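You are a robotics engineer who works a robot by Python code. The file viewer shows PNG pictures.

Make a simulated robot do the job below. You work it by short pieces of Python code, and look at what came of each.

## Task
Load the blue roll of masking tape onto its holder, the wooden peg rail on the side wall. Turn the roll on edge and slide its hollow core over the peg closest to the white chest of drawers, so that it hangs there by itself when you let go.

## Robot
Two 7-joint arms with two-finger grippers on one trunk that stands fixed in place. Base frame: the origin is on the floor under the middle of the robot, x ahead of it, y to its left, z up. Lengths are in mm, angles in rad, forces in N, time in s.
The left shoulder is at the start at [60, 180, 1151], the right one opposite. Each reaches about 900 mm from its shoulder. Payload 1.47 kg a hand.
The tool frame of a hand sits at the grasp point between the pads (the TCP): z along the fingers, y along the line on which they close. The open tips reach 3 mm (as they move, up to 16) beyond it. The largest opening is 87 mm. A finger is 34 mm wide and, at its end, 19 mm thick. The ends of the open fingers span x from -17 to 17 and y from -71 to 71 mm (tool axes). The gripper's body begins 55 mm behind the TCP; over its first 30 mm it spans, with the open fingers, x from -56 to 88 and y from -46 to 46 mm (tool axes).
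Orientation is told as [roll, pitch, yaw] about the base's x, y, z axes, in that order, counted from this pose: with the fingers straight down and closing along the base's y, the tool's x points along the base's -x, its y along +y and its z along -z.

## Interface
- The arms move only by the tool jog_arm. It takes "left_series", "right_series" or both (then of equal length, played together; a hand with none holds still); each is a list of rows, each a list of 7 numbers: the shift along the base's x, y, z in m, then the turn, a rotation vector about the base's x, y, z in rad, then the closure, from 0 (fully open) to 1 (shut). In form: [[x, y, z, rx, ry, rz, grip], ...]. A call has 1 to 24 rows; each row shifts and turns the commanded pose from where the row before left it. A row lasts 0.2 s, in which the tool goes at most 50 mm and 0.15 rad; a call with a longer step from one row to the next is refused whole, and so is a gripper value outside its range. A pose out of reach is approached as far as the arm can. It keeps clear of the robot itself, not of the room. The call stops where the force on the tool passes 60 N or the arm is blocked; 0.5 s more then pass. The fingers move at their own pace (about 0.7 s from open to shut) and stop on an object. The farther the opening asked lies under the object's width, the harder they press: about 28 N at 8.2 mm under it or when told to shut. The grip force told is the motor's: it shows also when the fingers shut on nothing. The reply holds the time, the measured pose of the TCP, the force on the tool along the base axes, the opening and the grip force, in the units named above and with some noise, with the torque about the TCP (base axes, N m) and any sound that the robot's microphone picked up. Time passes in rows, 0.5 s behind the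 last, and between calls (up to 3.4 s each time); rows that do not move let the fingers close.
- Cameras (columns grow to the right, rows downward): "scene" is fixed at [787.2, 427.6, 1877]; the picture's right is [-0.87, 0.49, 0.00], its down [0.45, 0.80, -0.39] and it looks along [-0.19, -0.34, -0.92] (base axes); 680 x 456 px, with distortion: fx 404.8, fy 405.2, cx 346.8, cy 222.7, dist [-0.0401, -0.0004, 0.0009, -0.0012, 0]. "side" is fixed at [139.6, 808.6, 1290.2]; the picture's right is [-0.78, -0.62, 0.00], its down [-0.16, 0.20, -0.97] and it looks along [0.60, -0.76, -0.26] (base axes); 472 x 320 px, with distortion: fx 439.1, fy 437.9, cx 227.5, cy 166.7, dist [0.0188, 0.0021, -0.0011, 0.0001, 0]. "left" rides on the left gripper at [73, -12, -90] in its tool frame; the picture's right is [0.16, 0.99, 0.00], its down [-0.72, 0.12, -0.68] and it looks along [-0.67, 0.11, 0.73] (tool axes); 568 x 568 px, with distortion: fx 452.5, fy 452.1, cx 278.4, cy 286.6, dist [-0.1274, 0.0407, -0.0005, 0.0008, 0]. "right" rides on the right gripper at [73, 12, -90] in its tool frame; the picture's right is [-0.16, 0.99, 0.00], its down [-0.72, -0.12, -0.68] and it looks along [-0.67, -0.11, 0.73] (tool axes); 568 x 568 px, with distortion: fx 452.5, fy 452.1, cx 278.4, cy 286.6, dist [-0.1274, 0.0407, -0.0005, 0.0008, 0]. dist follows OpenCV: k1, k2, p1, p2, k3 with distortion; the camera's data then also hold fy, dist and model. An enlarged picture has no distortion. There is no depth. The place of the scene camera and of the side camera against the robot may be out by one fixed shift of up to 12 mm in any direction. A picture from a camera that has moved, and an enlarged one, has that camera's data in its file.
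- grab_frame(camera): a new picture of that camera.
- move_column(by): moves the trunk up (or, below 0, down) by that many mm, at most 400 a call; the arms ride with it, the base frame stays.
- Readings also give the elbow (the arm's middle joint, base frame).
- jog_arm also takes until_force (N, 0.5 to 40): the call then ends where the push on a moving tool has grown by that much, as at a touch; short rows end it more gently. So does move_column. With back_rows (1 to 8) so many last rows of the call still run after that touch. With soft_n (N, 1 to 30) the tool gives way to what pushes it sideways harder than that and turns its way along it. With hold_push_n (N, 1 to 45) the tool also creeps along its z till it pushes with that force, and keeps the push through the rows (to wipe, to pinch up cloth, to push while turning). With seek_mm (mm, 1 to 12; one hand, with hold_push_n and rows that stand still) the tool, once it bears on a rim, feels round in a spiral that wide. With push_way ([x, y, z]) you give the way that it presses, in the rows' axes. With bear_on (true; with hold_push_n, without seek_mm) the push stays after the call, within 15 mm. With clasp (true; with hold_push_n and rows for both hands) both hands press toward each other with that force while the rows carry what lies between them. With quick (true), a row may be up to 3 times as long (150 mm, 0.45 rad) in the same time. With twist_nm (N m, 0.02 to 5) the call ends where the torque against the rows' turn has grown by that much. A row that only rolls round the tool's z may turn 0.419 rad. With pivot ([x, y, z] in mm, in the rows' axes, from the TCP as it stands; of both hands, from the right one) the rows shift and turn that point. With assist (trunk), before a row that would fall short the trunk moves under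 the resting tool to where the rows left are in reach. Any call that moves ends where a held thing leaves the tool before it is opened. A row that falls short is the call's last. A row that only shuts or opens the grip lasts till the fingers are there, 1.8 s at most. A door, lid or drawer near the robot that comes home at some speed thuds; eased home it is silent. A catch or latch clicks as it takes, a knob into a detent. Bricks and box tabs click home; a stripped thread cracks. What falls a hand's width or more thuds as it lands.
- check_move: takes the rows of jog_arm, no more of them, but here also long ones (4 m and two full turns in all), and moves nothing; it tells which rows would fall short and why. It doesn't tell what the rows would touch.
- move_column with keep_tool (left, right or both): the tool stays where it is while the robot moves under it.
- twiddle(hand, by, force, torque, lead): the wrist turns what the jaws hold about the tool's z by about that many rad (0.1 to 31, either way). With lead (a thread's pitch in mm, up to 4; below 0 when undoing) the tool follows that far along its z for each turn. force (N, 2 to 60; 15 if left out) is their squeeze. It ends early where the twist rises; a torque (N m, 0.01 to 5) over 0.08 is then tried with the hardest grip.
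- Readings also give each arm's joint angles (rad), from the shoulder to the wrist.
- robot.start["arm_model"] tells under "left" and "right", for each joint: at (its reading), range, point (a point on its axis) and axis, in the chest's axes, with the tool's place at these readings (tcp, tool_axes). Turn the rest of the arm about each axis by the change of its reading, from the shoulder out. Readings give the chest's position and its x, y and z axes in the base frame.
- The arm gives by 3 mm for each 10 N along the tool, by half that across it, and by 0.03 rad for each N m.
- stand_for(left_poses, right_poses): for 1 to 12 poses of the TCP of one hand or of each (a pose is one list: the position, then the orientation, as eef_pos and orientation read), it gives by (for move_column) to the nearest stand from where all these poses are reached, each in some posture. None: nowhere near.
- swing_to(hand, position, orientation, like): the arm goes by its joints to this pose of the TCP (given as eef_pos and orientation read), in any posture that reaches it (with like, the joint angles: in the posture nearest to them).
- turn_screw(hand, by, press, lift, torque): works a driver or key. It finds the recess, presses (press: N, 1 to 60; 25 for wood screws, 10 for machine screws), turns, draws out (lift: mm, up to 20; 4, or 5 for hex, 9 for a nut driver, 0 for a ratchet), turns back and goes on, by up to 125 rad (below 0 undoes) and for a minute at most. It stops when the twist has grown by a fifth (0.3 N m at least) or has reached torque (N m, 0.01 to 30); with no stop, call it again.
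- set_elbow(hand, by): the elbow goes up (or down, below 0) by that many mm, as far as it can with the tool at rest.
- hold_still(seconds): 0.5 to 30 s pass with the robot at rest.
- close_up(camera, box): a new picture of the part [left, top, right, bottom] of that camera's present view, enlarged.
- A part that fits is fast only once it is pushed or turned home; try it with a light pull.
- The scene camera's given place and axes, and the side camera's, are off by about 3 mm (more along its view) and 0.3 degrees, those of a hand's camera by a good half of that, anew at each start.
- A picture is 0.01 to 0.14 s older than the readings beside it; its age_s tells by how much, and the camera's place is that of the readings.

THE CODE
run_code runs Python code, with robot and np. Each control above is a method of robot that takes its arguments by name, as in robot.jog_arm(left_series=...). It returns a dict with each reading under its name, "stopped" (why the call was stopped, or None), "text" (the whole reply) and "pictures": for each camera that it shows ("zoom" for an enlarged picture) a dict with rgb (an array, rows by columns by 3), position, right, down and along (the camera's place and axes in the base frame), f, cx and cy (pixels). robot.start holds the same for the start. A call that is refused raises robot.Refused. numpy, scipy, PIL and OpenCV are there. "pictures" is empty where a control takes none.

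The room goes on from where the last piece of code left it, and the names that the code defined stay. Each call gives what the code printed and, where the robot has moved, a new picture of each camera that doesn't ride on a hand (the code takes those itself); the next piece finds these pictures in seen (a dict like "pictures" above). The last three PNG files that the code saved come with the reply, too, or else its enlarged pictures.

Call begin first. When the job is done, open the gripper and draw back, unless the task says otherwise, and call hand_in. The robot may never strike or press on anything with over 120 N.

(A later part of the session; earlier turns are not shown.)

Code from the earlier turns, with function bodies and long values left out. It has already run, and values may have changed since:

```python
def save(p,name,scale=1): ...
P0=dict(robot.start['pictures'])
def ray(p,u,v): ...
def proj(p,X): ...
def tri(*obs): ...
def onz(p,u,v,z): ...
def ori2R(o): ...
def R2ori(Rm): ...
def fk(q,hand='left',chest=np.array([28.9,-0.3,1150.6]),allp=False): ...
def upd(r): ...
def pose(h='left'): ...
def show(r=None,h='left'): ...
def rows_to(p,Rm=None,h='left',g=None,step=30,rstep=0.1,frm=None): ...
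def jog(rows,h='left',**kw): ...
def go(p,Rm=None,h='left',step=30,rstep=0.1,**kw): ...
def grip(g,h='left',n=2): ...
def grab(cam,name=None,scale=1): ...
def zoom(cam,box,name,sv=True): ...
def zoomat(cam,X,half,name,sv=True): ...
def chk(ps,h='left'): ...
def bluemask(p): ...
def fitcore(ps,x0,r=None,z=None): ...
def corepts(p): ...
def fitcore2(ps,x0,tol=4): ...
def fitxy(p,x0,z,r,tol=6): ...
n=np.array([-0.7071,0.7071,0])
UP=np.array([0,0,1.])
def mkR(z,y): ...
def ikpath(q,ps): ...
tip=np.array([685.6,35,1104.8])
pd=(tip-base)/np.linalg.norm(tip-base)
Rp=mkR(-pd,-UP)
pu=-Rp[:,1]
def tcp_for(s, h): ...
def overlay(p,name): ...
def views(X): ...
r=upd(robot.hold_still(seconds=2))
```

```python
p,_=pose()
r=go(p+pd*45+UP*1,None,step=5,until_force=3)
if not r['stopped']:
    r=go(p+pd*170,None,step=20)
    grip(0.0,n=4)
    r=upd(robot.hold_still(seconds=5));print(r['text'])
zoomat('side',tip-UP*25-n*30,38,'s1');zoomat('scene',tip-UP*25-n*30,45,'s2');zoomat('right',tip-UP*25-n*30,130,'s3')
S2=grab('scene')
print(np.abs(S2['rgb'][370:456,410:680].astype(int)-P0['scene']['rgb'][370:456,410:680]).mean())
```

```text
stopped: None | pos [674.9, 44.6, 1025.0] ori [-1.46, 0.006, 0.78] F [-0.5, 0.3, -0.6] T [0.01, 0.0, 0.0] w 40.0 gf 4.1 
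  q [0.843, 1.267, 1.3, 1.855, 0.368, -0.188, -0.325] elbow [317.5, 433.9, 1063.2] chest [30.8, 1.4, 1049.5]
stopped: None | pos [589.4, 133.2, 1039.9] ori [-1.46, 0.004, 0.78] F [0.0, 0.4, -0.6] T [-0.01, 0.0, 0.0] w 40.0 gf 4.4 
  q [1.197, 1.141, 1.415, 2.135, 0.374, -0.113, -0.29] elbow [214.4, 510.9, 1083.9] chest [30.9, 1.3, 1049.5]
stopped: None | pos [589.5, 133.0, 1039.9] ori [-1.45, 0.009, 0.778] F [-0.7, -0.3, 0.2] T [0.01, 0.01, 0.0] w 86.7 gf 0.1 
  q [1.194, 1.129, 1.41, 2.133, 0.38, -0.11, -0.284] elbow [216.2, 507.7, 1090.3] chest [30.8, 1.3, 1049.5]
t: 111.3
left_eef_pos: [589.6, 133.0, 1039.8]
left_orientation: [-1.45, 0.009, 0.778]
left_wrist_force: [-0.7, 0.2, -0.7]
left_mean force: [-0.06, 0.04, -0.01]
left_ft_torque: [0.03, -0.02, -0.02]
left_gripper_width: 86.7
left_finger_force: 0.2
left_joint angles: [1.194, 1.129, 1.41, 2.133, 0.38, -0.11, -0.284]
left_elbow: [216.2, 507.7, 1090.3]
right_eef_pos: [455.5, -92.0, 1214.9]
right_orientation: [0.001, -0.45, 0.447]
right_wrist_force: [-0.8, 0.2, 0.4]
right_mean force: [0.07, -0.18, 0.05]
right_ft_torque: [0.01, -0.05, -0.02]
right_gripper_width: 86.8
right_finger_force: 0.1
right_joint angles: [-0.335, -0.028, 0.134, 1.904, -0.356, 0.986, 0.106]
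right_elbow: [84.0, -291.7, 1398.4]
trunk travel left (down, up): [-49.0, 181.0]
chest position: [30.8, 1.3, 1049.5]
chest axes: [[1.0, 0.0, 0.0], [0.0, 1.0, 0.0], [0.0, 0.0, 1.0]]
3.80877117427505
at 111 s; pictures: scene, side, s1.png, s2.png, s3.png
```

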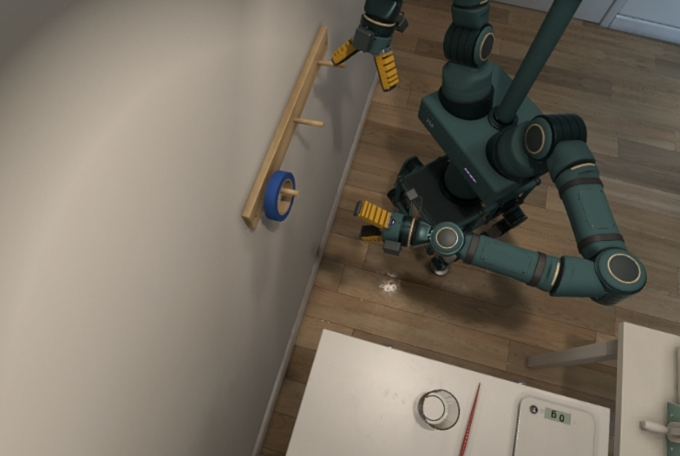

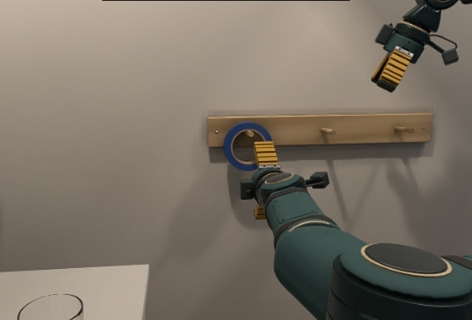

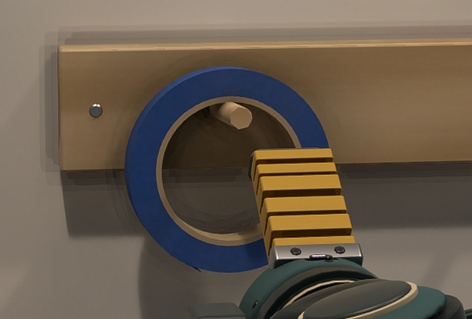

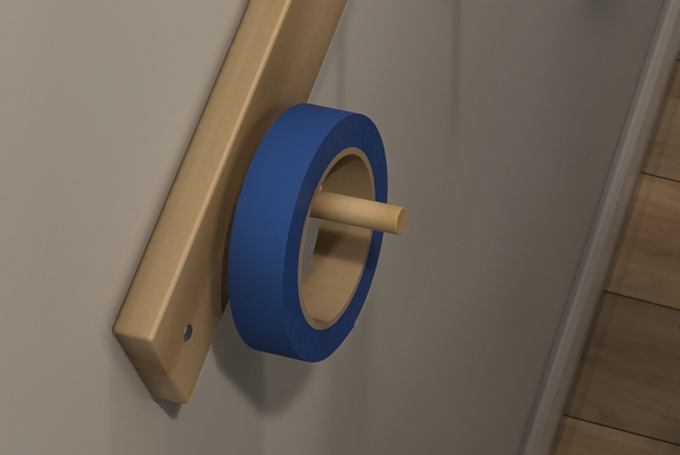

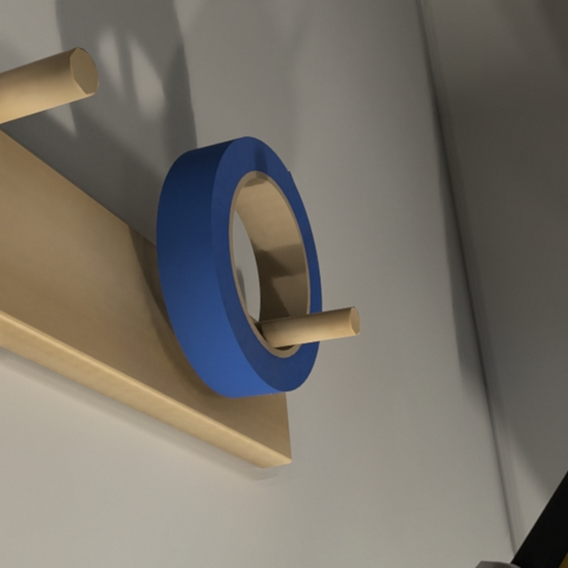

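Request:
hand_in()

```text
Handed in.
```

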